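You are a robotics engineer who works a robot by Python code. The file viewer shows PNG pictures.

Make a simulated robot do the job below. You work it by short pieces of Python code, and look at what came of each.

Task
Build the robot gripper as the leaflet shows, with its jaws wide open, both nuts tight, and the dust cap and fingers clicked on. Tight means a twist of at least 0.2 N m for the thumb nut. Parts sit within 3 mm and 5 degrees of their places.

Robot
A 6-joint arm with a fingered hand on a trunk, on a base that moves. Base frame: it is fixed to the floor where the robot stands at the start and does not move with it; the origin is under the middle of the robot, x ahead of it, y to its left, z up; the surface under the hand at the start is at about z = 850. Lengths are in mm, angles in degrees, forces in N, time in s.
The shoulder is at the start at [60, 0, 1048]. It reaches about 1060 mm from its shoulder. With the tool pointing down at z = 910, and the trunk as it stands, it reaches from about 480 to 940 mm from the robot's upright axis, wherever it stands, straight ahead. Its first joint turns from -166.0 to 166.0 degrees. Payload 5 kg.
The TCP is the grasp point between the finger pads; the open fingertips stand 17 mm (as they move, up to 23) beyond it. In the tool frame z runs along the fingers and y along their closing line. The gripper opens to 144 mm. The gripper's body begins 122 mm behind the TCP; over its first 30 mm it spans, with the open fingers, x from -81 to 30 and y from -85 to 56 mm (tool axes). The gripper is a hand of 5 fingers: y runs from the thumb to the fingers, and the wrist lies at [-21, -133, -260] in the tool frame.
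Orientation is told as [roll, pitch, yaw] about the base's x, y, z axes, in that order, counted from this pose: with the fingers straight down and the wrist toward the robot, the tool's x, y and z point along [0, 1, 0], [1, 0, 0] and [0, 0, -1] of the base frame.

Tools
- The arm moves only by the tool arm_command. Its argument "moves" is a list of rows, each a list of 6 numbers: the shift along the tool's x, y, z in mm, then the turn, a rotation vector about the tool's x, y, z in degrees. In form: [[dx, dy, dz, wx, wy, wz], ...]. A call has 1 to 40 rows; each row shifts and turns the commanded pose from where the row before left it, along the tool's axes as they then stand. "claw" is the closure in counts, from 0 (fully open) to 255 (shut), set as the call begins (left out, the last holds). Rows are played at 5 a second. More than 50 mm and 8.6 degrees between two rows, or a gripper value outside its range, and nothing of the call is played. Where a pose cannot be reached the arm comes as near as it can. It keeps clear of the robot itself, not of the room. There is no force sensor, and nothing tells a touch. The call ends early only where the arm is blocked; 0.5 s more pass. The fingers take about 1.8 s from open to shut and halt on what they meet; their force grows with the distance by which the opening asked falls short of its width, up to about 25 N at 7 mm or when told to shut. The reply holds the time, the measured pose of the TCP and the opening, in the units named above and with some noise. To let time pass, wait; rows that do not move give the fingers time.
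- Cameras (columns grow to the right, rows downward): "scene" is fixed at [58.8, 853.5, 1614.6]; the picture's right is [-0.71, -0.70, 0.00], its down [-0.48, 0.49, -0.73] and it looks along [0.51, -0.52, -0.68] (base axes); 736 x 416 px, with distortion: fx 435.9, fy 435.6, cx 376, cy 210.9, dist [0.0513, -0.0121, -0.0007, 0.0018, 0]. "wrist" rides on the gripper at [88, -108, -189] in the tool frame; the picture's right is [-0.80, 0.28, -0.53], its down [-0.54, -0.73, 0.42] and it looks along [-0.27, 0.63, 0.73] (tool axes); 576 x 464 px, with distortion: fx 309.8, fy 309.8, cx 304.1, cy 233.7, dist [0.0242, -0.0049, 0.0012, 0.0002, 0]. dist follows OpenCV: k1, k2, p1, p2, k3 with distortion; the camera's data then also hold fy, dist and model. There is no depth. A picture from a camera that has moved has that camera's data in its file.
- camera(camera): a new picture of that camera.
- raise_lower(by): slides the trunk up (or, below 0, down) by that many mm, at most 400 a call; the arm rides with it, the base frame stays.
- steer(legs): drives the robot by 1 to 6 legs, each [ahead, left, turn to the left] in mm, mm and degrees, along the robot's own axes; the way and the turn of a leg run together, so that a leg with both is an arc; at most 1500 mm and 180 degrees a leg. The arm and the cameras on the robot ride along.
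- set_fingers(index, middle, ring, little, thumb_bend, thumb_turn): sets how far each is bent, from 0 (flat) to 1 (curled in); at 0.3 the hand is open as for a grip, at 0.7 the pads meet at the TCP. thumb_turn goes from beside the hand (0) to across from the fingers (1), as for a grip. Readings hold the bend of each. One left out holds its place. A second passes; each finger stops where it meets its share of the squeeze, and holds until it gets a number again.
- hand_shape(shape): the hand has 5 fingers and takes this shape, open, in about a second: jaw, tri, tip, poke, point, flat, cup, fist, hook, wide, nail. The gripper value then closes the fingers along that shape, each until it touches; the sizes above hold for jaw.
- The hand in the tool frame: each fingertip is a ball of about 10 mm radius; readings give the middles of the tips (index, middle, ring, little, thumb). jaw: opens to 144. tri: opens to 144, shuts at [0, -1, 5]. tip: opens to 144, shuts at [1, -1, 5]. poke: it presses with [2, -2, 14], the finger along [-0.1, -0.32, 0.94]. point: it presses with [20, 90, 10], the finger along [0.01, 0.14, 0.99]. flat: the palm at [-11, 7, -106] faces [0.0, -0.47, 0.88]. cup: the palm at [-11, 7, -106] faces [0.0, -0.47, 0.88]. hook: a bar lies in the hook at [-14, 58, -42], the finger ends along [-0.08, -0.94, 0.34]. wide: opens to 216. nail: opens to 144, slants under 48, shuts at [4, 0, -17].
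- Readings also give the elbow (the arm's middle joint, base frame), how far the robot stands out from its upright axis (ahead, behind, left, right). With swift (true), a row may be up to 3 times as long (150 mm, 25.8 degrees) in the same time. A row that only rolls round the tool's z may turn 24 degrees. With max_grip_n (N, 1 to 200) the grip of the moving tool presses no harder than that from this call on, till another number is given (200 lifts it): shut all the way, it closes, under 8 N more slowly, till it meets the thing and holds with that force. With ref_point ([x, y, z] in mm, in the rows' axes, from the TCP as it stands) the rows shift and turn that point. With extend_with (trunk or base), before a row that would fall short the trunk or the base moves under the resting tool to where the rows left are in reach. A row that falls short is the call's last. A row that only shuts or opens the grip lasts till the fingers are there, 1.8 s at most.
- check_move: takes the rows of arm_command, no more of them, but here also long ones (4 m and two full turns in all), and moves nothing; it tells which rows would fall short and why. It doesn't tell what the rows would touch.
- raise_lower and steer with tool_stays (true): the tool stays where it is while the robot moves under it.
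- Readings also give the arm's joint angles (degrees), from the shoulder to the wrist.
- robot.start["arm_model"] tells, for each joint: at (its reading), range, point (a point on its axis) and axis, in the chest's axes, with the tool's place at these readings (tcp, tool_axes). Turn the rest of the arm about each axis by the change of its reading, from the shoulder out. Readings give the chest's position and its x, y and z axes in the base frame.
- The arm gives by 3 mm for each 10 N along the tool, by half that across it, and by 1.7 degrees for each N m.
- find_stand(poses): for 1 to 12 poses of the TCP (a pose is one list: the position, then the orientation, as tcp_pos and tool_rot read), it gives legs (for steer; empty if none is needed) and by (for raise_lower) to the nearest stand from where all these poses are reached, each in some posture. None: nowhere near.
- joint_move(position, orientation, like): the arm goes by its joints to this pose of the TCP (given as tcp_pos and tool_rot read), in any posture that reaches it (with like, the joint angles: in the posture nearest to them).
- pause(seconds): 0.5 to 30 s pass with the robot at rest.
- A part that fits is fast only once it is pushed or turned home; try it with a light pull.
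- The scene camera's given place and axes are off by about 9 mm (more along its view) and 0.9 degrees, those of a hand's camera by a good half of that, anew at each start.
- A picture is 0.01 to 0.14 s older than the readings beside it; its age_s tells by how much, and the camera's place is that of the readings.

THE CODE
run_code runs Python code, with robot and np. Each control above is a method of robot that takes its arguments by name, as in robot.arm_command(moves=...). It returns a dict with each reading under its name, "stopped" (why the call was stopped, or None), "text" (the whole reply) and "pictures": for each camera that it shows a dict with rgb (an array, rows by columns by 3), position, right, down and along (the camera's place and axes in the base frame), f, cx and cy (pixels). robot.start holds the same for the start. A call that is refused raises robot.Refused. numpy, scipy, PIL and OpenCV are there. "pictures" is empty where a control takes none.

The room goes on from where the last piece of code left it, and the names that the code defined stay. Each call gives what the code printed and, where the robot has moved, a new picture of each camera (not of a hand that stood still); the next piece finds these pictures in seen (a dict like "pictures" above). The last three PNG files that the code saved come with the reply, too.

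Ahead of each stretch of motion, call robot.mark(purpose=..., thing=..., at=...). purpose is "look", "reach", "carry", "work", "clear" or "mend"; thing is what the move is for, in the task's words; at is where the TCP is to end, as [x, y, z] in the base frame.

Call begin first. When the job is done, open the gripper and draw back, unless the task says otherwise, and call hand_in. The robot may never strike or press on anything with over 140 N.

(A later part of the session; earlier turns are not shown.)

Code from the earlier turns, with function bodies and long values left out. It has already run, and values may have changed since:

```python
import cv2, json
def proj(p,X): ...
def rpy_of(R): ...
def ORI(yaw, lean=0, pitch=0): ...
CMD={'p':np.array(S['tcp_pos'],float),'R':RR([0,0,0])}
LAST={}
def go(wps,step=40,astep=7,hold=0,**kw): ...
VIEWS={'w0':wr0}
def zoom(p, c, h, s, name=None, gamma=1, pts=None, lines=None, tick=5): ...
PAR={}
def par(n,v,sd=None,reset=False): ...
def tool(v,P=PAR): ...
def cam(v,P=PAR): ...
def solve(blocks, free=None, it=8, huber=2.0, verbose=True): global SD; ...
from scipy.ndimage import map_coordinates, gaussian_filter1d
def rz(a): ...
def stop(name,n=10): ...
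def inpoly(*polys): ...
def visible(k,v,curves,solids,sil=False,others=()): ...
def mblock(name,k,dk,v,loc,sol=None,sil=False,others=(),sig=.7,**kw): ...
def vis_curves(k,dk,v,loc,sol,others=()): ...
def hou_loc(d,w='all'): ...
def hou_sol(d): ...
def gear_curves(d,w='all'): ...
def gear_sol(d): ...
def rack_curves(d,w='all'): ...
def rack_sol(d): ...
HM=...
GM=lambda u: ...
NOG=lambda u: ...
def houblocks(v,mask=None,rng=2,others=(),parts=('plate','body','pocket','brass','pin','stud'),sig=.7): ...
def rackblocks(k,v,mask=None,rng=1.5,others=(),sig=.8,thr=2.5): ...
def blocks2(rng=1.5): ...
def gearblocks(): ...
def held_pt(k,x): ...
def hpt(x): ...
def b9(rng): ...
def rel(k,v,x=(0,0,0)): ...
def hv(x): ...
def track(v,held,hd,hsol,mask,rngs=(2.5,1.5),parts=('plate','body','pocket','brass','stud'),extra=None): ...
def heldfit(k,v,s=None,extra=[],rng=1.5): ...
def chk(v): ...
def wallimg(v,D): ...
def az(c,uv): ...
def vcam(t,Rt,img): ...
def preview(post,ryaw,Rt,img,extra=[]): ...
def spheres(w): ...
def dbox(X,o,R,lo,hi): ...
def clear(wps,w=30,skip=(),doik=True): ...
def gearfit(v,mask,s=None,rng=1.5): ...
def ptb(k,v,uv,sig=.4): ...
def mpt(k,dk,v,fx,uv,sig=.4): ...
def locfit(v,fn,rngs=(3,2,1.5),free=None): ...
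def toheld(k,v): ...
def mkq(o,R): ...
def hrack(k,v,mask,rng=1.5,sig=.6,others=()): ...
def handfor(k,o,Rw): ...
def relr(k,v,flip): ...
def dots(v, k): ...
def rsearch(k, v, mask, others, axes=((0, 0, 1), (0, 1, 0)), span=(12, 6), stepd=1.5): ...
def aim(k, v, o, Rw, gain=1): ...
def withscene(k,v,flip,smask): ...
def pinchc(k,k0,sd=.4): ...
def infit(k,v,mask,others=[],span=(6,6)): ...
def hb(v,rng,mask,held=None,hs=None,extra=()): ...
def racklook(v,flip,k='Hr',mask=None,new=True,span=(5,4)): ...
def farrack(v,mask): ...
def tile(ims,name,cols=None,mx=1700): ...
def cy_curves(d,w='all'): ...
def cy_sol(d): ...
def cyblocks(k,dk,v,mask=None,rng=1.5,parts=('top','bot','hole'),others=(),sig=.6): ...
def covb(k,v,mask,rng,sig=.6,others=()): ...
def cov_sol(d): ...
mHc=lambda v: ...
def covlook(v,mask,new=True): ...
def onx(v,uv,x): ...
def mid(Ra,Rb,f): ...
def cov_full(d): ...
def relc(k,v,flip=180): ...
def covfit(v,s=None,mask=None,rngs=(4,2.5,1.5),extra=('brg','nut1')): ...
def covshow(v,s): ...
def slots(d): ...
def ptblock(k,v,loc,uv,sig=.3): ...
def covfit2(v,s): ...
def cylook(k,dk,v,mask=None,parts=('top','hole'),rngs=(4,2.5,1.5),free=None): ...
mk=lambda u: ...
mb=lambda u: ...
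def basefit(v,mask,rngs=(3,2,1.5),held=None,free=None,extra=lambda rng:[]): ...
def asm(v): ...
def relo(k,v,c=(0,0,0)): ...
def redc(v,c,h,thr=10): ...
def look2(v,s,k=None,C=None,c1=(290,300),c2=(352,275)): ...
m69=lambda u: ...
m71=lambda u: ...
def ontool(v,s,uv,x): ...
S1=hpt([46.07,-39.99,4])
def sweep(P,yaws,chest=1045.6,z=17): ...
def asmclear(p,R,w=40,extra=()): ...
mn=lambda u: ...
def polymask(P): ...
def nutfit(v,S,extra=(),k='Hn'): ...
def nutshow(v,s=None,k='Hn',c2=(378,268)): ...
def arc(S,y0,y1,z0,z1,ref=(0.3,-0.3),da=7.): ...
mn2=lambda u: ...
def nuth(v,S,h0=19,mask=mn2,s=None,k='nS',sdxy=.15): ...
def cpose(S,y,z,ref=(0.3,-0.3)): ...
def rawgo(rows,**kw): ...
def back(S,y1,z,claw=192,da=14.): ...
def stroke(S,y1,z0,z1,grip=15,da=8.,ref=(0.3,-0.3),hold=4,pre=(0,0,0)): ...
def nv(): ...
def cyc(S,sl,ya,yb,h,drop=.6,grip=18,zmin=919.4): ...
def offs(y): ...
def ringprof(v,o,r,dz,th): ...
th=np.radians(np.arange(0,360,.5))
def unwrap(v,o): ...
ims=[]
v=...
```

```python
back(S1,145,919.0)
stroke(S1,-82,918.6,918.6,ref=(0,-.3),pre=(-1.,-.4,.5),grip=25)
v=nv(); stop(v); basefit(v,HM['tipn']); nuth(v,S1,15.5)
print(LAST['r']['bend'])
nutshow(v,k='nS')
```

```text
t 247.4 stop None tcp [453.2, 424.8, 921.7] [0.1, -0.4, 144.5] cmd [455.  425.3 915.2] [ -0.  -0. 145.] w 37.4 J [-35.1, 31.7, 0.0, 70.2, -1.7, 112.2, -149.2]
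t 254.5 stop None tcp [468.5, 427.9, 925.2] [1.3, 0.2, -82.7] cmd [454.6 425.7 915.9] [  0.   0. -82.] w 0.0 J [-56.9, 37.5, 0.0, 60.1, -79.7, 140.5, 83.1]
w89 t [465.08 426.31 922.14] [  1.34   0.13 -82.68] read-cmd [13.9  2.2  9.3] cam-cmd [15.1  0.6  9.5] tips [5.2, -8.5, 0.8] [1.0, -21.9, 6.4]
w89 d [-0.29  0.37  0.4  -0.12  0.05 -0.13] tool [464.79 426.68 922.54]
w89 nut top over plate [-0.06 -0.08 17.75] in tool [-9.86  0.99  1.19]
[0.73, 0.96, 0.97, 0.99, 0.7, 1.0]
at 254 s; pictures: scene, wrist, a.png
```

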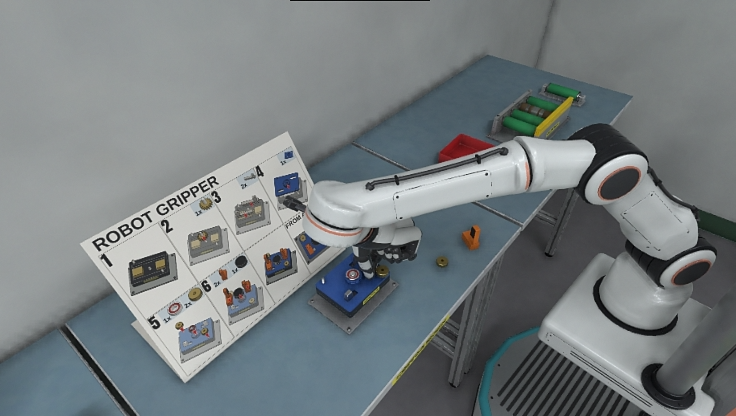

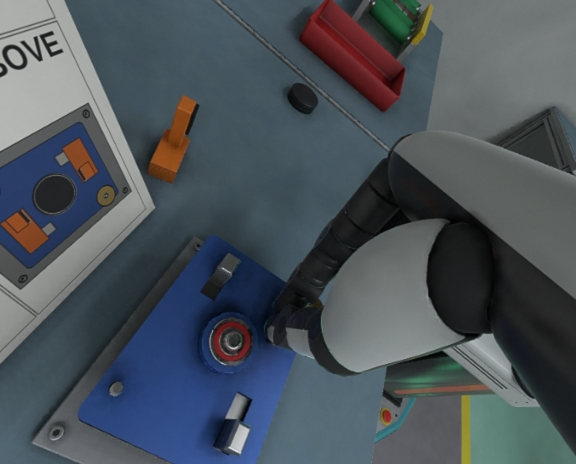

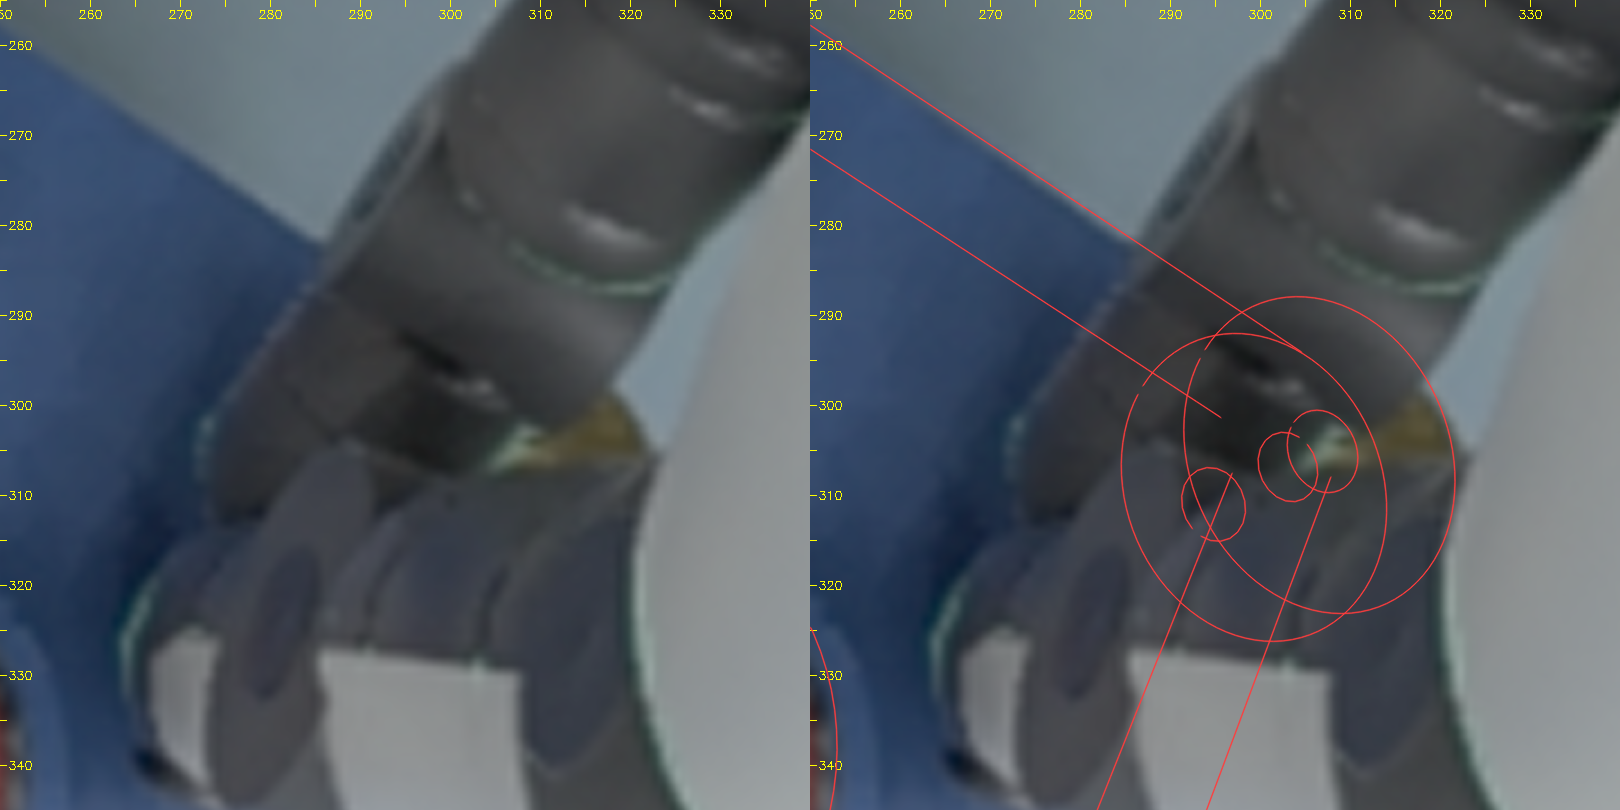

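```python
p0=CMD['p'].copy(); pe,Re=cpose(S1,-20,936)
robot.mark(purpose='mend',thing='thumb nut',at=pe.tolist())
go([(p0+[12,2.5,5],None,4),(p0+[15,3,19],None,7)])
go([(cpose(S1,-70,940)[0],ORI(-70),8),(cpose(S1,-62,922)[0],ORI(-62),6)],claw=190)
v=nv(); stop(v); basefit(v,HM['tipn']); nuth(v,S1,15.5,mask=lambda u:u[1]<314)
nutshow(v,k='nS')
```

```text
t 256.4 stop None tcp [468.7, 428.7, 940.6] [-0.3, 0.0, -82.8] cmd [469.6 428.7 934.9] [  0.   0. -82.] w 0.0 J [-56.2, 39.6, 0.0, 54.9, -85.8, 148.7, 74.0]
t 257.8 stop None tcp [452.0, 422.9, 926.1] [-0.2, 0.2, -62.8] cmd [454.3 425.4 919.5] [  0.   0. -62.] w 37.5 J [-59.5, 29.2, 0.0, 73.1, -72.4, 121.6, 81.7]
w90 t [453.35 423.75 923.58] [ -0.33   0.29 -63.01] read-cmd [-2.3 -2.5  6.6] cam-cmd [-3.  -1.5  5.6] tips [0.5, 29.8, 6.5] [0.6, -30.1, 4.3]
w90 d [-1.22 -0.55  0.22 -0.16  0.01  0.16] tool [452.13 423.2  923.8 ]
w90 nut top over plate [ 0.02  0.11 15.67] in tool [3.45 0.42 4.72]
at 258 s; pictures: scene, wrist, a.png
```

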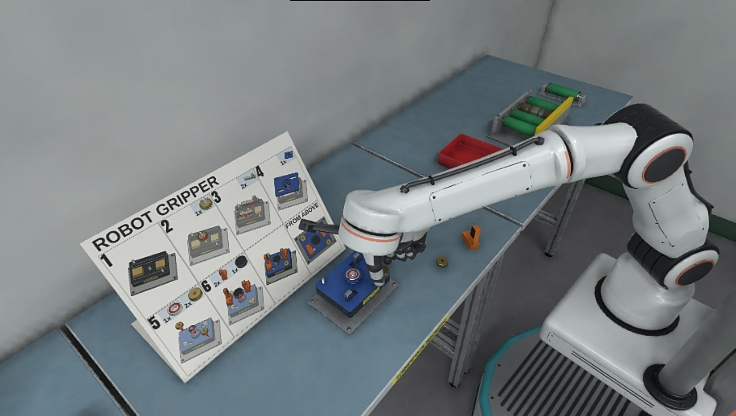

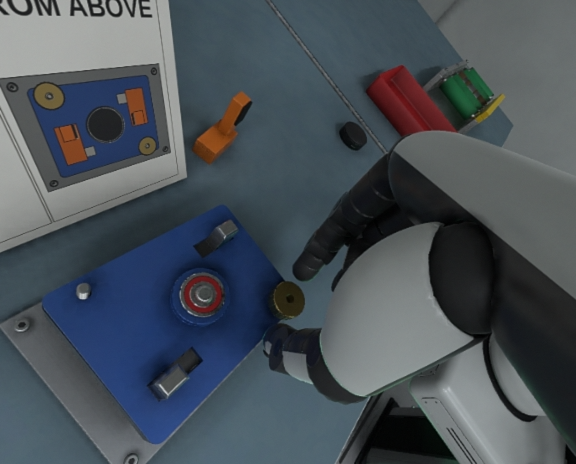

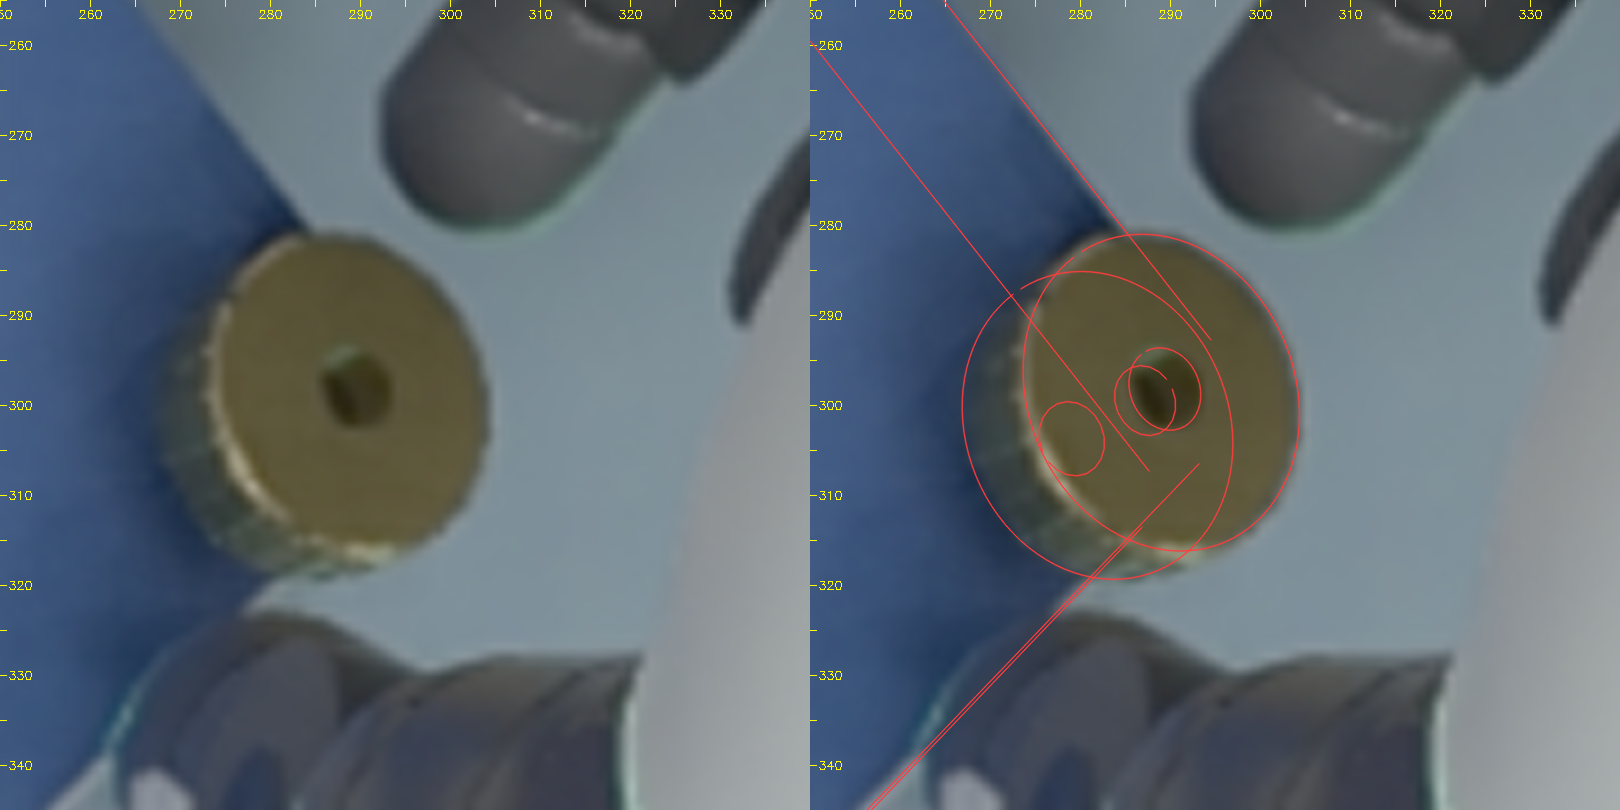

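```python
robot.mark(purpose='work',thing='thumb nut',at=(S1+[0,0,15.5]).tolist())
W=arc(S1,-62,-15,921.5,918.0,da=8.)
go(W,40,8.5)
v=nv(); stop(v); basefit(v,HM['tipn']); nuth(v,S1,15.6,mask=lambda u:u[1]<314)
nutshow(v,k='nS')
```

```text
t 259.5 stop None tcp [451.3, 424.9, 923.5] [-0.1, 0.0, -15.6] cmd [454.3 425.  916. ] [  0.   0. -15.] w 37.5 J [-59.7, 11.6, 0.0, 98.3, -61.7, 77.5, 68.9]
w91 t [453.74 424.29 920.81] [ -0.27  -0.09 -15.64] read-cmd [-3.  -0.1  7.5] cam-cmd [-1.1 -1.   6.8] tips [0.5, 29.8, 6.5] [0.6, -30.1, 4.3]
w91 d [-0.42 -1.28 -0.65 -0.12  0.1   0.02] tool [453.33 423.   920.16]
w91 nut top over plate [-0.3   0.47 15.72] in tool [2.32 1.81 1.05]
at 260 s; pictures: scene, wrist, a.png
```

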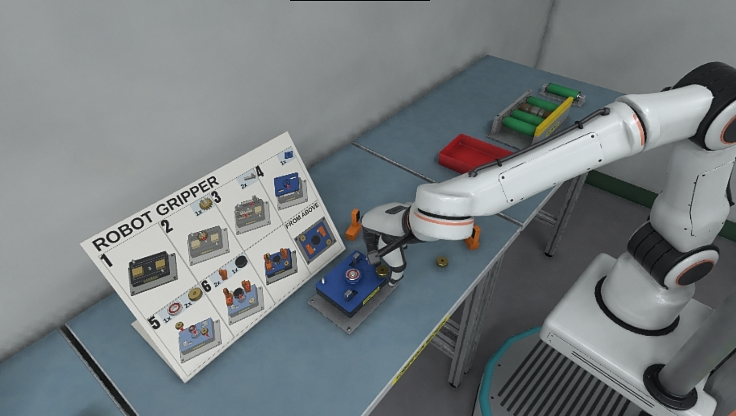

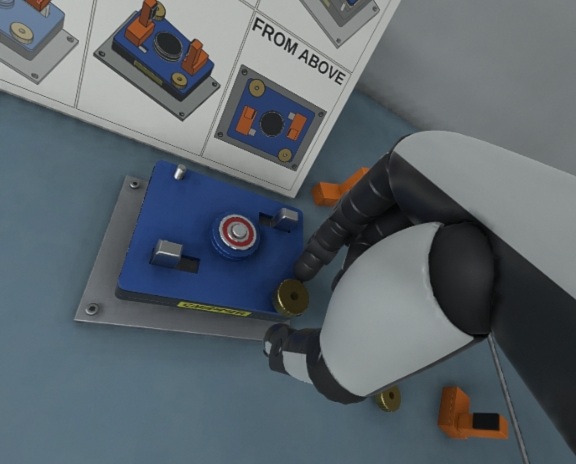

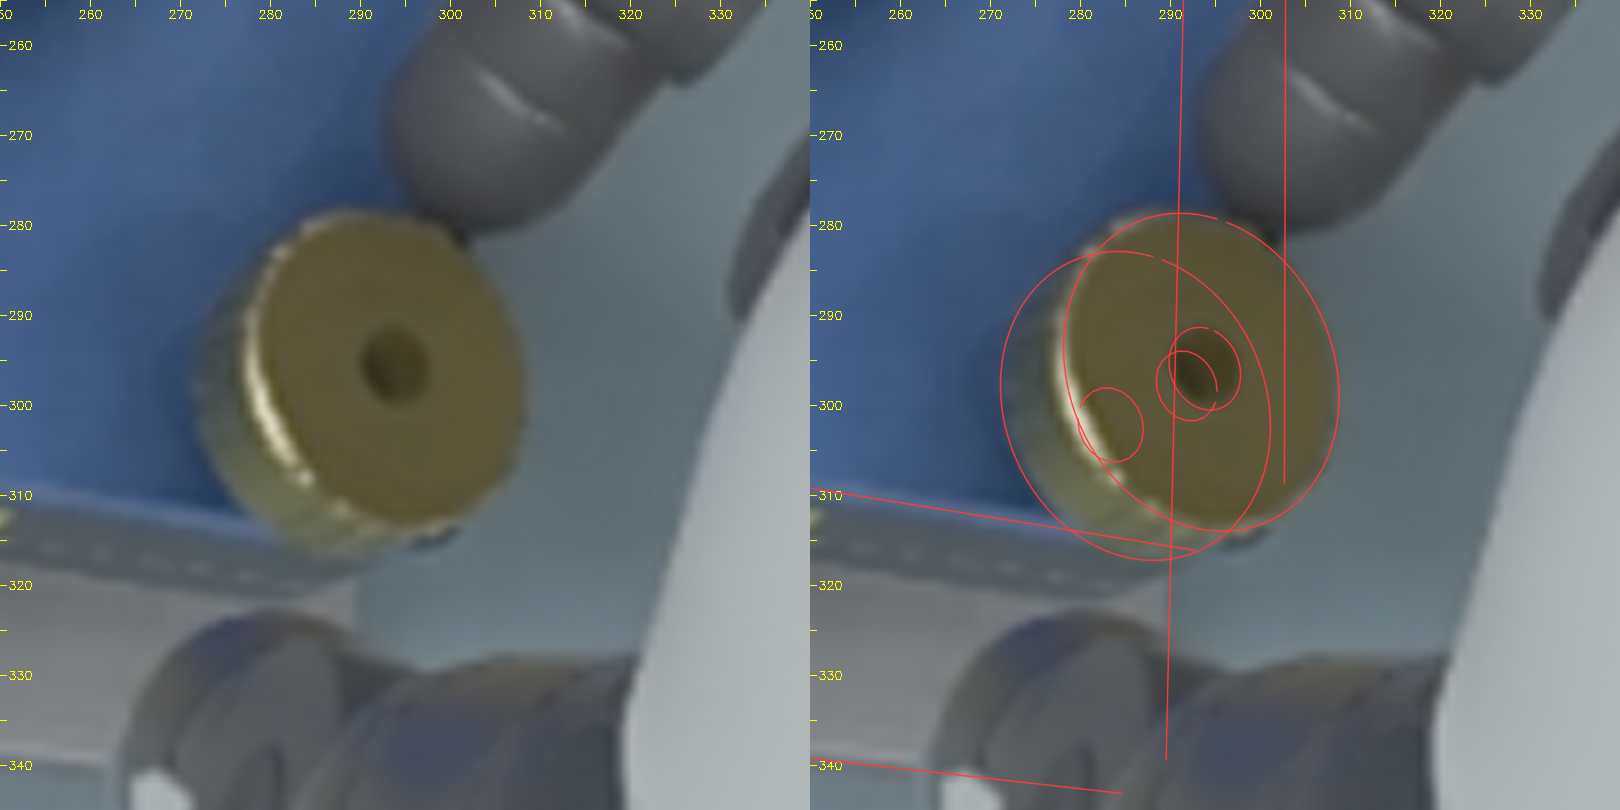

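```python
R1=ORI(-15,0,-4); p1=CMD['p']+CMD['R']@[1.6,1.9,0.8]
go([(p1,R1,1.5)])
go([],hold=6,claw=255,max_grip_n=30)
va=nv(); stop(va,20); basefit(va,HM['tipn']); nuth(va,S1,15.6); print(LAST['r']['bend'],LAST['r']['joint angles'])
def twist(deg,n,c=None):
    c=CMD['p']+CMD['R']@[0.4,-0.3,4.5] if c is None else c; p0,R0_=CMD['p'].copy(),CMD['R'].copy()
    return [(c+rz(-deg*i/n)@(p0-c),rz(-deg*i/n)@R0_) for i in range(1,n+1)]
go(twist(20,5),40,8,hold=1)
vb=nv(); stop(vb,20); basefit(vb,HM['tipn']); nuth(vb,S1,15.6); print(LAST['r']['bend'],LAST['r']['joint angles'])
tile([zoom(VIEWS[v],(295,300),(40,40),10,gamma=.6) for v in(va,vb)],'a.png',2)
```

```text
t 260.4 stop None tcp [454.9, 423.3, 921.8] [-0.3, -3.6, -15.5] cmd [456.6 426.  915.2] [  0.  -4. -15.] w 37.5 J [-61.2, 11.6, 0.0, 99.7, -66.1, 77.6, 72.7]
t 263.0 stop None tcp [454.6, 424.3, 921.4] [0.1, -3.9, -15.7] cmd [456.6 426.  915.2] [  0.  -4. -15.] w 19.5 J [-61.2, 11.5, 0.0, 100.0, -66.3, 77.1, 73.5]
w92 t [456.89 424.32 919.28] [ -0.05  -4.01 -15.61] read-cmd [-2.  -1.7  6.2] cam-cmd [ 0.5 -2.4  5.9] tips [1.5, 19.3, 5.0] [0.3, -21.3, 3.3]
w92 d [ 0.07 -0.6  -0.3  -0.06  0.17 -0.09] tool [456.95 423.73 918.98]
w92 nut top over plate [-0.33  0.53 15.64] in tool [ 0.69 -1.44 -0.14]
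[0.64, 1.0, 1.0, 1.0, 0.65, 1.0] [-61.2, 11.5, 0.0, 100.0, -66.3, 77.1, 73.5]
t 264.5 stop None tcp [454.5, 426.8, 921.7] [0.1, -4.0, -35.4] cmd [456.5 426.1 915.2] [  0.  -4. -35.] w 18.7 J [-62.3, 19.7, 0.0, 89.0, -70.5, 96.7, 78.9]
w93 t [456.95 425.39 919.46] [  0.08  -3.94 -35.56] read-cmd [-2.   0.7  6.5] cam-cmd [ 1.  -1.9  6.2] tips [1.5, 19.3, 5.0] [-5.1, -20.4, 3.5]
w93 d [ 0.26 -0.73 -0.49 -0.08 -0.01  0.18] tool [457.21 424.67 918.97]
w93 nut top over plate [-0.04  0.27 15.47] in tool [-1.15 -1.28  0.04]
[0.65, 1.0, 1.0, 1.0, 0.64, 1.0] [-62.3, 19.7, 0.0, 89.0, -70.5, 96.7, 78.9]
at 265 s; pictures: scene, wrist, a.png
```

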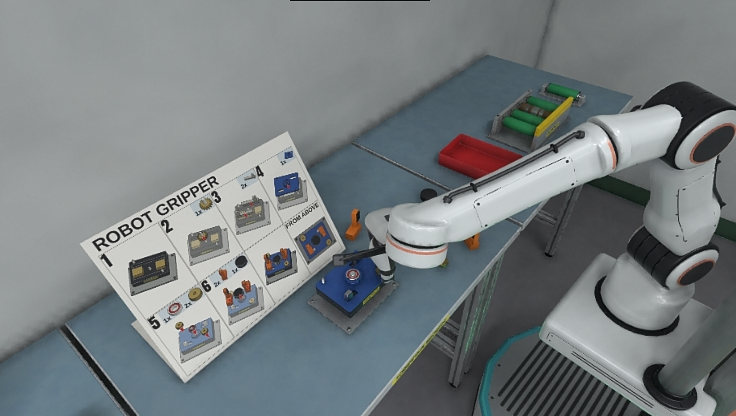

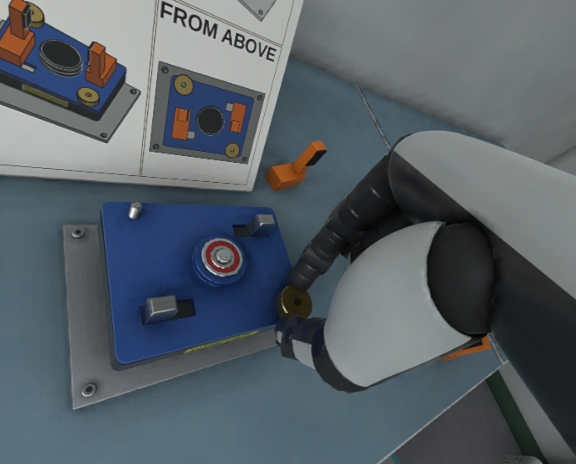

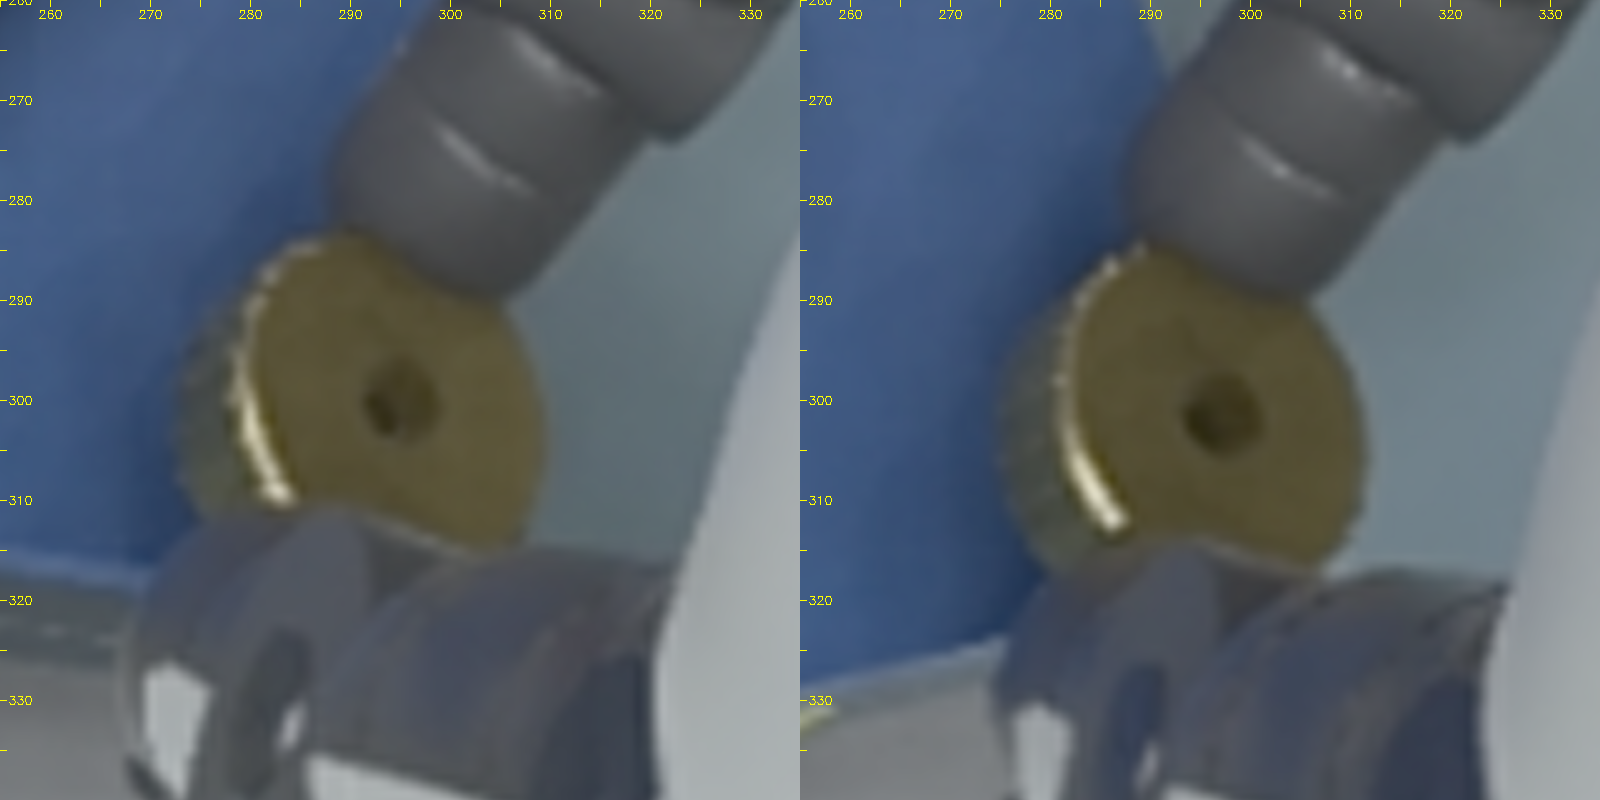

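```python
def report(v):
    t,Rt=tool(v); p=VIEWS[v]; print('  in tool axes: fit-cmd',(Rt.T@(t-p['cmd'][0])).round(2),'yaw lag',(rpy_of(Rt)-rpy_of(p['cmd'][1])).round(2),'tips',p['read']['fingertips'][0],p['read']['fingertips'][4])
report(va); report(vb)
W=twist(3,3); W=[(w[0]+CMD['R']@[-3.5*(i+1)/3,0,0],w[1]) for i,w in enumerate(W)]
go(W,hold=1)
vc=nv(); stop(vc,20); basefit(vc,HM['tipn']); nuth(vc,S1,15.6); report(vc)
tile([zoom(VIEWS[v],(295,300),(30,30),9,gamma=.6) for v in(va,vb,vc)],'a.png',3)
```

```text
in tool axes: fit-cmd [-2.1   1.23 -3.66] yaw lag [-0.15  0.14 -0.68] tips [1.5, 19.3, 5.0] [0.3, -21.3, 3.3]
  in tool axes: fit-cmd [-0.7   1.69 -3.62] yaw lag [ 0.02  0.01 -0.38] tips [1.5, 19.3, 5.0] [-5.1, -20.4, 3.5]
t 265.6 stop None tcp [451.0, 420.1, 922.0] [-0.1, -3.8, -38.4] cmd [454.4 423.2 915.2] [  0.  -4. -38.] w 19.2 J [-62.3, 20.2, 0.0, 88.4, -70.8, 99.6, 79.4]
w94 t [453.33 420.02 919.39] [ -0.28  -3.76 -38.46] read-cmd [-3.4 -3.1  6.8] cam-cmd [-2.3 -5.6  5.7] tips [1.5, 19.3, 5.0] [2.4, -19.9, 4.0]
w94 d [-0.97 -1.26 -0.39 -0.08 -0.04  0.12] tool [452.36 418.76 919.  ]
w94 nut top over plate [-0.1   0.4  15.32] in tool [ 6.56 -1.04  0.2 ]
  in tool axes: fit-cmd [-4.8   1.39 -3.64] yaw lag [-0.32  0.16 -0.34] tips [1.5, 19.3, 5.0] [2.4, -19.9, 4.0]
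at 266 s; pictures: scene, wrist, a.png
```

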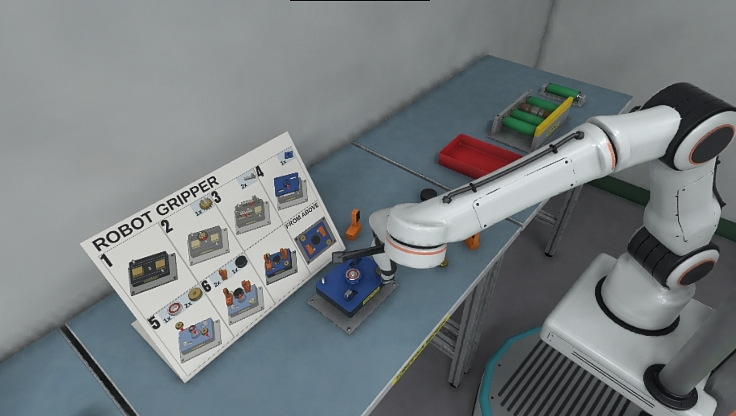

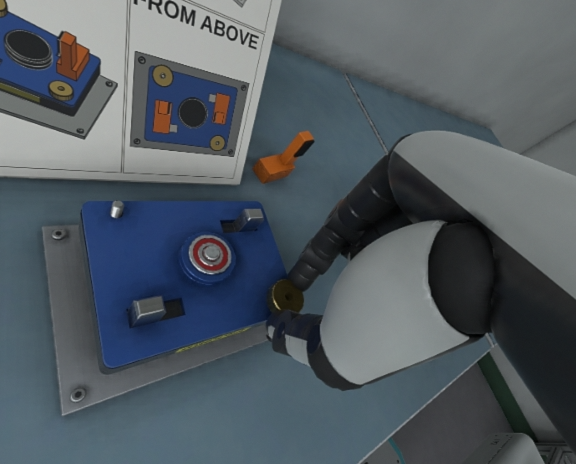

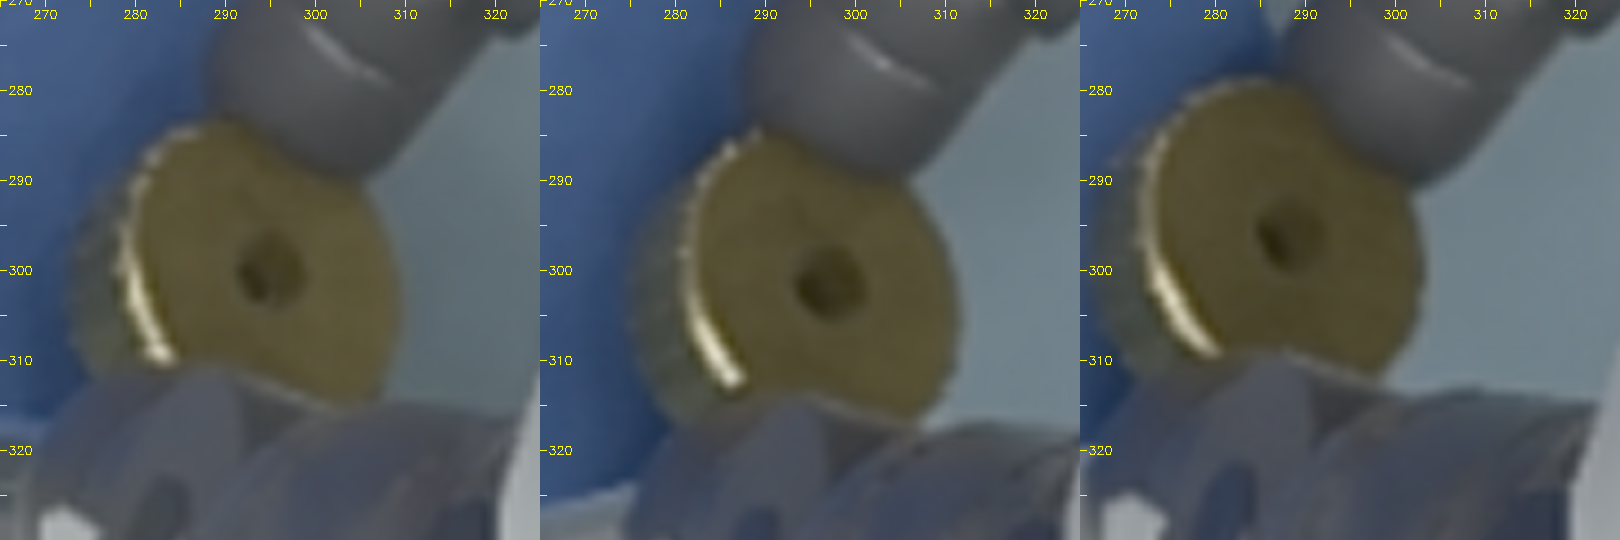

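```python
def knurl(v,S,h=15.6,mask=mn2,fit=True):
    if fit:
        par('kn',np.r_[S[:2],S[2]+h,0,0,0],[2,2,.05,.01,.1,.1],reset=True)
        for rng in (2.5,1.5):
            B=[mblock('nt','kn','nutd',v,lambda d:cy_curves(d,'top'),cy_sol,rng=rng,mask=mask,thr=2,sig=.6,mode='yel',sil=True),mblock('nh','kn','nutd',v,lambda d:cy_curves(d,'hole'),None,rng=rng,mask=mask,thr=1.5,sig=.4)]
            solve(B,free=['kn'],it=4,verbose=False)
    o=PAR['kn'][:3].copy()
    rows=[ringprof(v,o,r,0,th)[0] for r in np.arange(11.5,13.8,.25)]+[ringprof(v,o,12.8,-dz,th)[0] for dz in np.arange(0.5,10,.5)]
    A=np.log(np.array(rows)+5); A=gaussian_filter1d(A,3,axis=1,mode='wrap')-gaussian_filter1d(A,14,axis=1,mode='wrap')
    return A
def kshow(vs,S,h=15.6):
    ims=[]
    for v in vs:
        A=knurl(v,S,h); im=np.repeat(cv2.resize(np.clip(128+A*900,0,255).astype(np.uint8),(1680,170),interpolation=cv2.INTER_LINEAR)[...,None],3,2).copy()
        for a in range(0,360,15): cv2.line(im,(int(a/360*1680),0),(int(a/360*1680),12),(255,255,0),1); cv2.putText(im,str(a),(int(a/360*1680)+2,12),0,.35,(255,255,0),1)
        cv2.putText(im,v,(5,160),0,.6,(255,0,0),2); ims.append(im)
    tile(ims,'a.png',1)
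kshow(['w90','w91',va,vb,vc],S1)
```

```text
at 266 s; pictures: a.png
```

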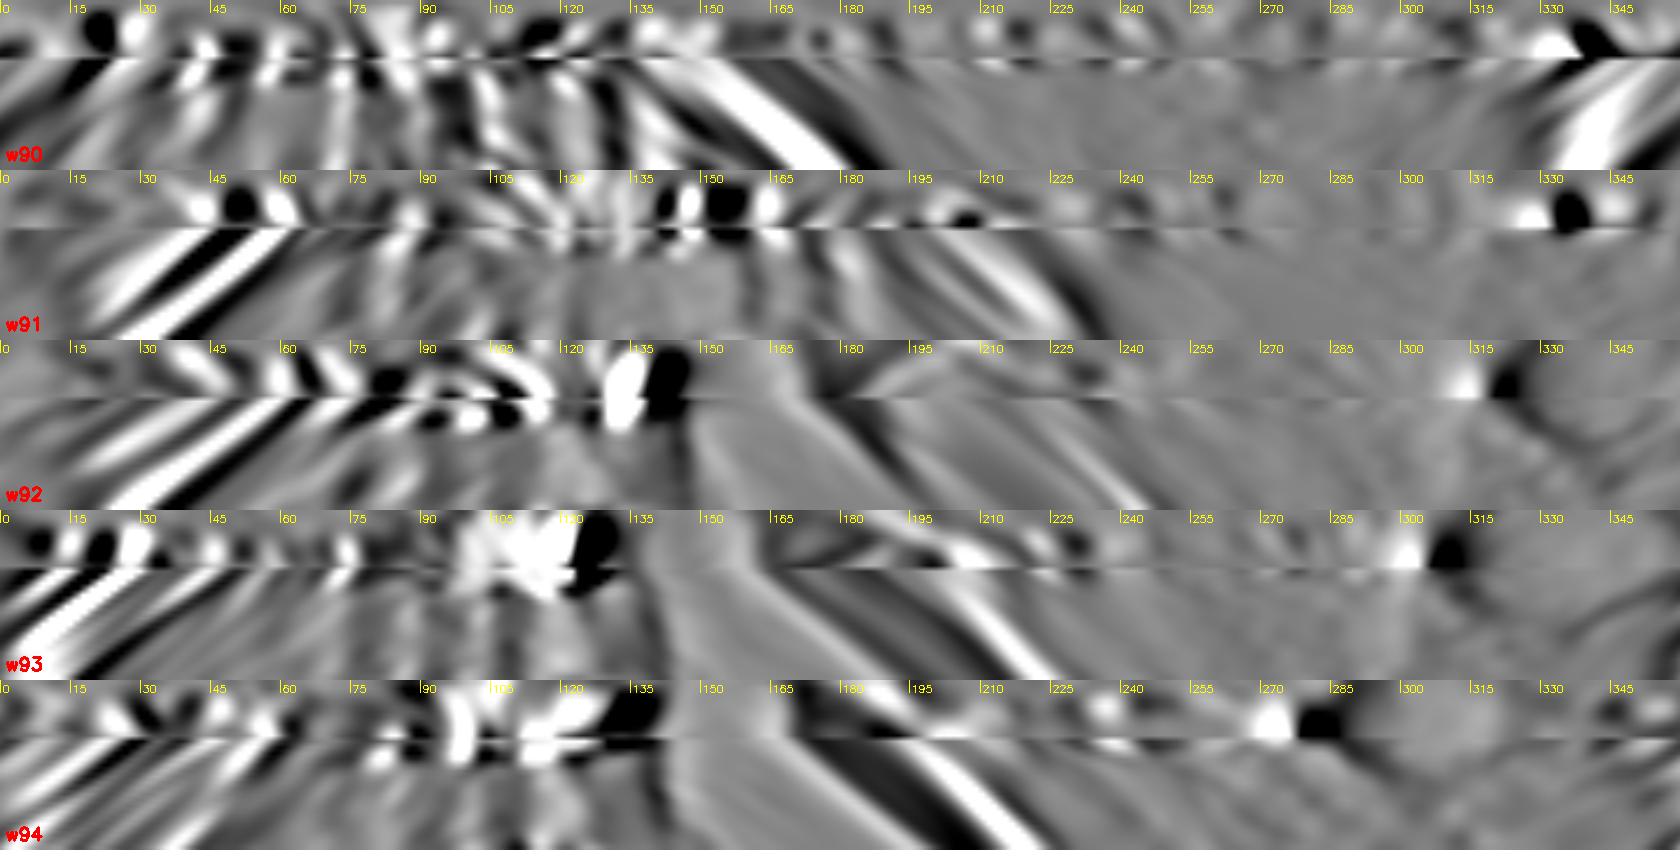

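```python
for i in range(2):
    go([(CMD['p']+[0,0,4.5],None,1.5)],hold=1)
    v=nv(); stop(v); basefit(v,HM['tipn']); nuth(v,S1,15.6); report(v); print(LAST['r']['gripper_width'])
    if LAST['r']['gripper_width']<14: break
nutshow(v,k='nS')
```

```text
t 266.5 stop None tcp [451.1, 420.3, 922.5] [-0.4, -3.7, -38.5] cmd [454.4 423.2 919.7] [  0.  -4. -38.] w 19.2 J [-62.3, 20.3, 0.0, 88.0, -70.9, 100.1, 78.9]
w95 t [453.57 420.97 921.03] [ -0.44  -3.7  -38.42] read-cmd [-3.3 -2.9  2.8] cam-cmd [-1.7 -2.9  1.1] tips [1.5, 19.3, 5.0] [2.4, -19.9, 4.0]
w95 d [-1.15 -2.14 -1.65 -0.13 -0.05  0.06] tool [452.41 418.83 919.38]
w95 nut top over plate [-0.11  0.51 15.42] in tool [ 6.56 -0.98  0.46]
  in tool axes: fit-cmd [-4.69  1.11  0.49] yaw lag [-0.52  0.18 -0.35] tips [1.5, 19.3, 5.0] [2.4, -19.9, 4.0]
19.2
t 267.6 stop None tcp [449.1, 419.5, 924.4] [-0.7, -3.8, -38.5] cmd [454.4 423.2 924.2] [  0.  -4. -38.] w 19.2 J [-62.3, 20.2, 0.0, 87.9, -71.2, 100.7, 78.3]
w96 t [452.65 420.16 924.06] [ -0.77  -3.84 -38.46] read-cmd [-5.3 -3.7  0.2] cam-cmd [-2.4 -4.5 -0.7] tips [1.0, 18.2, 4.7] [2.4, -19.9, 4.0]
w96 d [-0.91 -2.39 -2.12 -0.09 -0.06  0.06] tool [451.74 417.77 921.94]
w96 nut top over plate [-0.12  0.5  15.35] in tool [ 7.84 -1.31  3.03]
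  in tool axes: fit-cmd [-5.9   1.11  2.47] yaw lag [-0.8   0.06 -0.39] tips [1.0, 18.2, 4.7] [2.4, -19.9, 4.0]
19.2
at 268 s; pictures: scene, wrist, a.png
```

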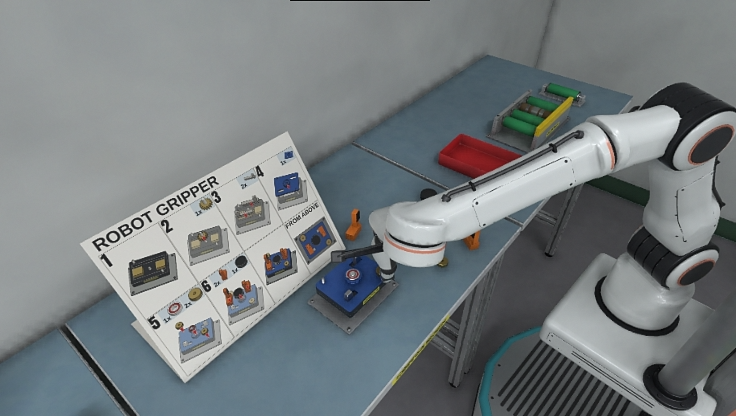

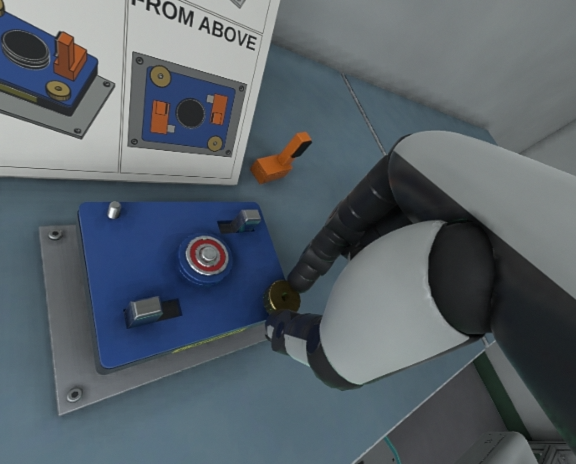

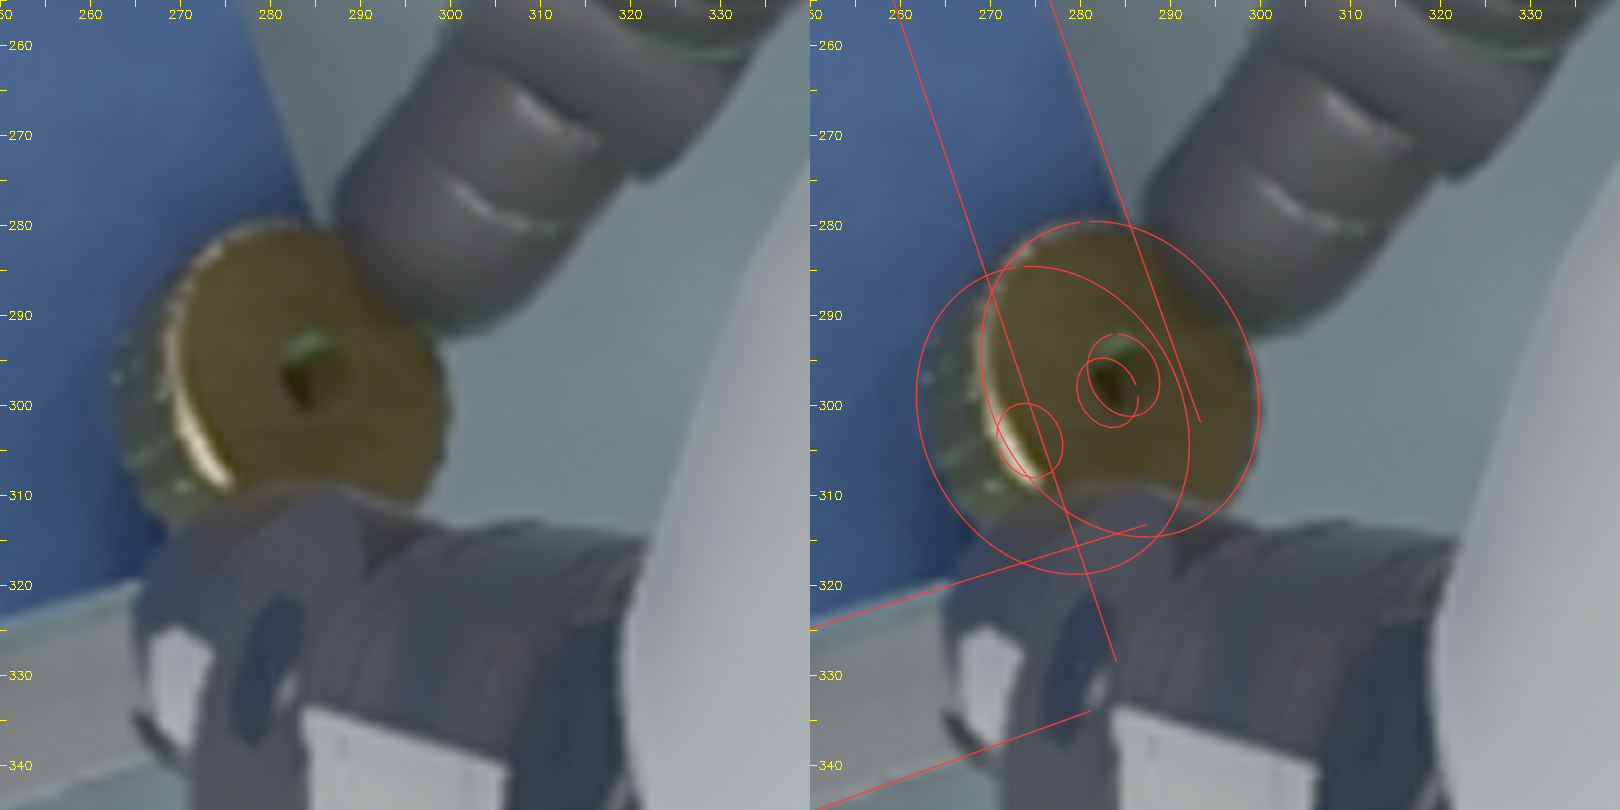

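```python
R1=ORI(-15,0,-4); p1=np.array([456.6,426.,915.2])
go([(CMD['p']+[0,0,-3],None,1.5),(p1+[0,0,2],mid(CMD['R'],R1,.7),4),(p1,R1,2)],astep=6,claw=195)
vf=nv(); stop(vf,20); basefit(vf,HM['tipn']); nuth(vf,S1,15.6,mask=lambda u:u[1]<314); report(vf)
nutshow(vf,k='nS')
```

```text
t 269.5 stop None tcp [454.6, 425.1, 919.4] [-0.1, -4.0, -15.9] cmd [456.6 426.  915.2] [  0.  -4. -15.] w 35.3 J [-61.3, 11.7, 0.0, 99.9, -66.5, 77.5, 73.6]
w97 t [456.59 424.22 918.36] [ -0.28  -4.02 -15.9 ] read-cmd [-2.  -0.9  4.2] cam-cmd [-0.4 -3.5  5.3] tips [-0.4, 27.1, 5.7] [0.3, -28.2, 3.9]
w97 d [ 0.92 -0.99 -0.23 -0.06  0.15 -0.04] tool [457.52 423.23 918.13]
w97 nut top over plate [-0.43  0.66 15.95] in tool [ 1.13 -1.96 -1.34]
  in tool axes: fit-cmd [-2.43  1.84 -2.79] yaw lag [-0.37  0.11 -0.93] tips [-0.4, 27.1, 5.7] [0.3, -28.2, 3.9]
at 269 s; pictures: scene, wrist, a.png
```

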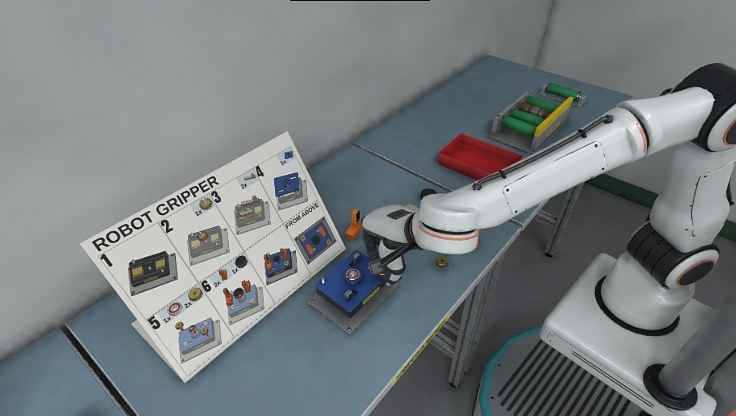

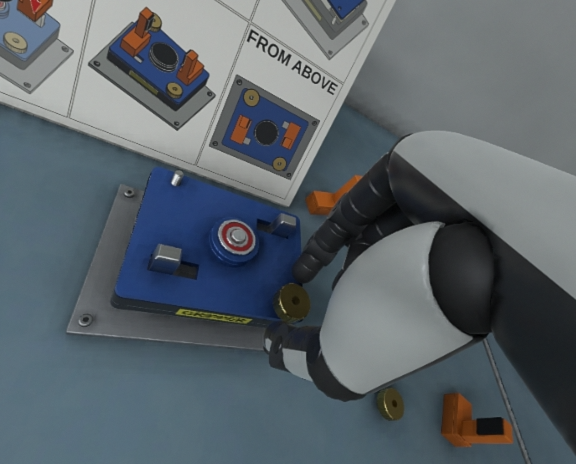

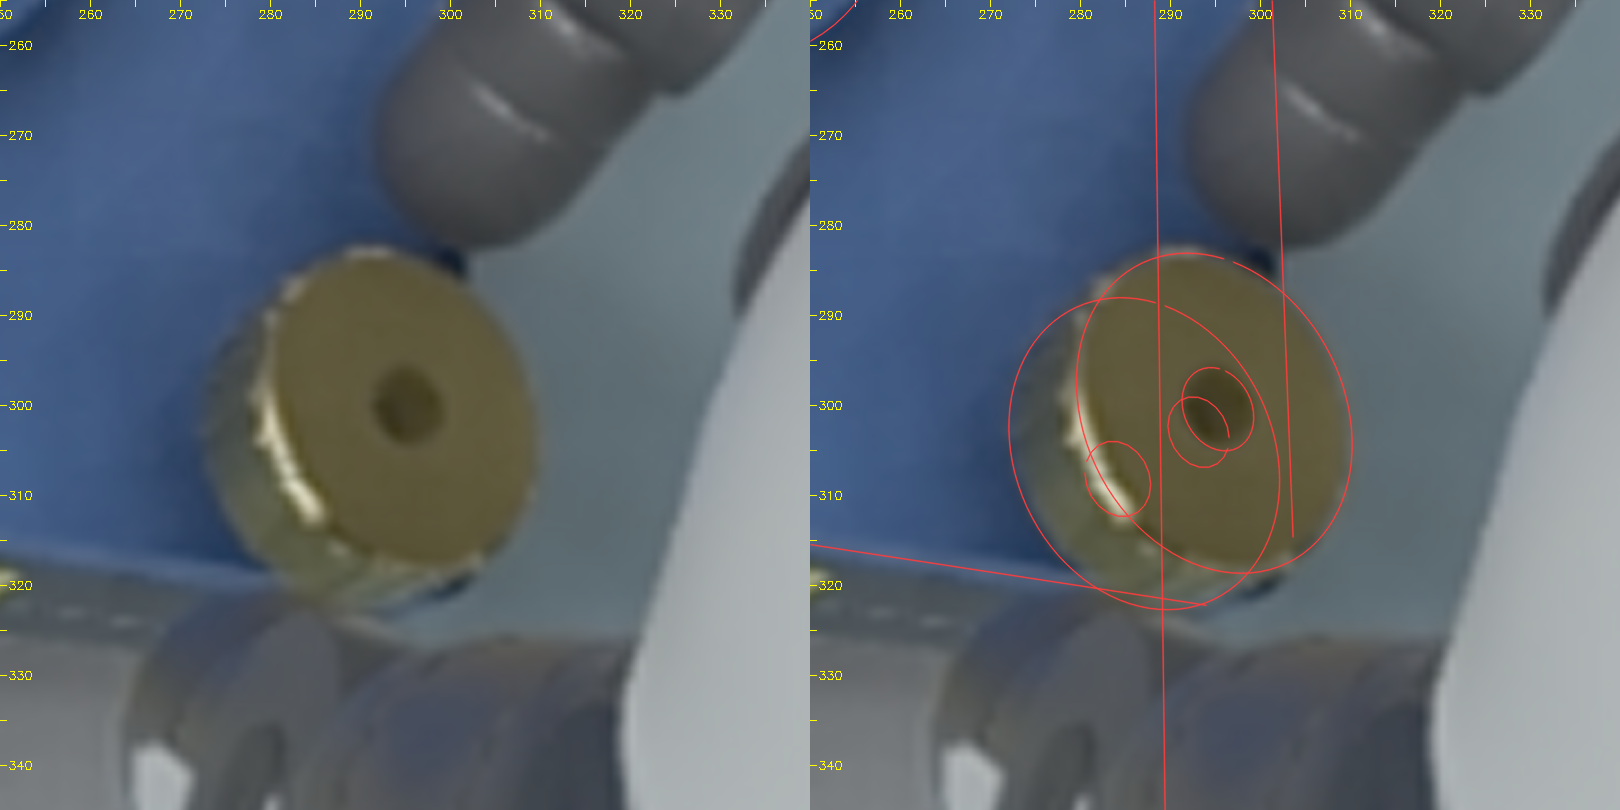

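```python
go([],hold=6,claw=255,max_grip_n=40)
back_dir=-np.r_[CMD['R'][:2,1],0]; back_dir/=np.linalg.norm(back_dir)
go([(CMD['p']+8*back_dir+CMD['R']@[.4,0,0],None,2)],hold=1)
vg=nv(); stop(vg,20); basefit(vg,HM['tipn']); nuth(vg,S1,15.6); report(vg); print(LAST['r']['bend'])
nutshow(vg,k='nS')
```

```text
t 271.7 stop None tcp [454.8, 423.6, 920.0] [-0.2, -4.0, -16.0] cmd [456.6 426.  915.2] [  0.  -4. -15.] w 19.5 J [-61.3, 11.8, 0.0, 99.7, -66.5, 77.7, 73.4]
t 273.2 stop None tcp [450.3, 426.4, 920.1] [-0.1, -4.4, -16.0] cmd [449.  428.5 915.2] [  0.  -4. -15.] w 18.8 J [-62.0, 11.8, 0.0, 99.9, -67.1, 78.3, 74.0]
w98 t [451.09 425.99 918.69] [ -0.35  -4.25 -16.09] read-cmd [ 1.3 -2.1  4.9] cam-cmd [ 2.6 -4.4  5.6] tips [-0.2, 21.6, 6.7] [0.1, -17.3, 4.1]
w98 d [ 2.71 -1.19 -0.4  -0.09  0.16 -0.03] tool [453.8  424.8  918.29]
w98 nut top over plate [-0.41  0.61 15.97] in tool [ 0.61  2.   -0.93]
  in tool axes: fit-cmd [-2.2   5.86 -2.65] yaw lag [-0.48 -0.13 -1.11] tips [-0.2, 21.6, 6.7] [0.1, -17.3, 4.1]
[0.62, 1.0, 1.0, 1.0, 0.66, 1.0]
at 273 s; pictures: scene, wrist, a.png
```

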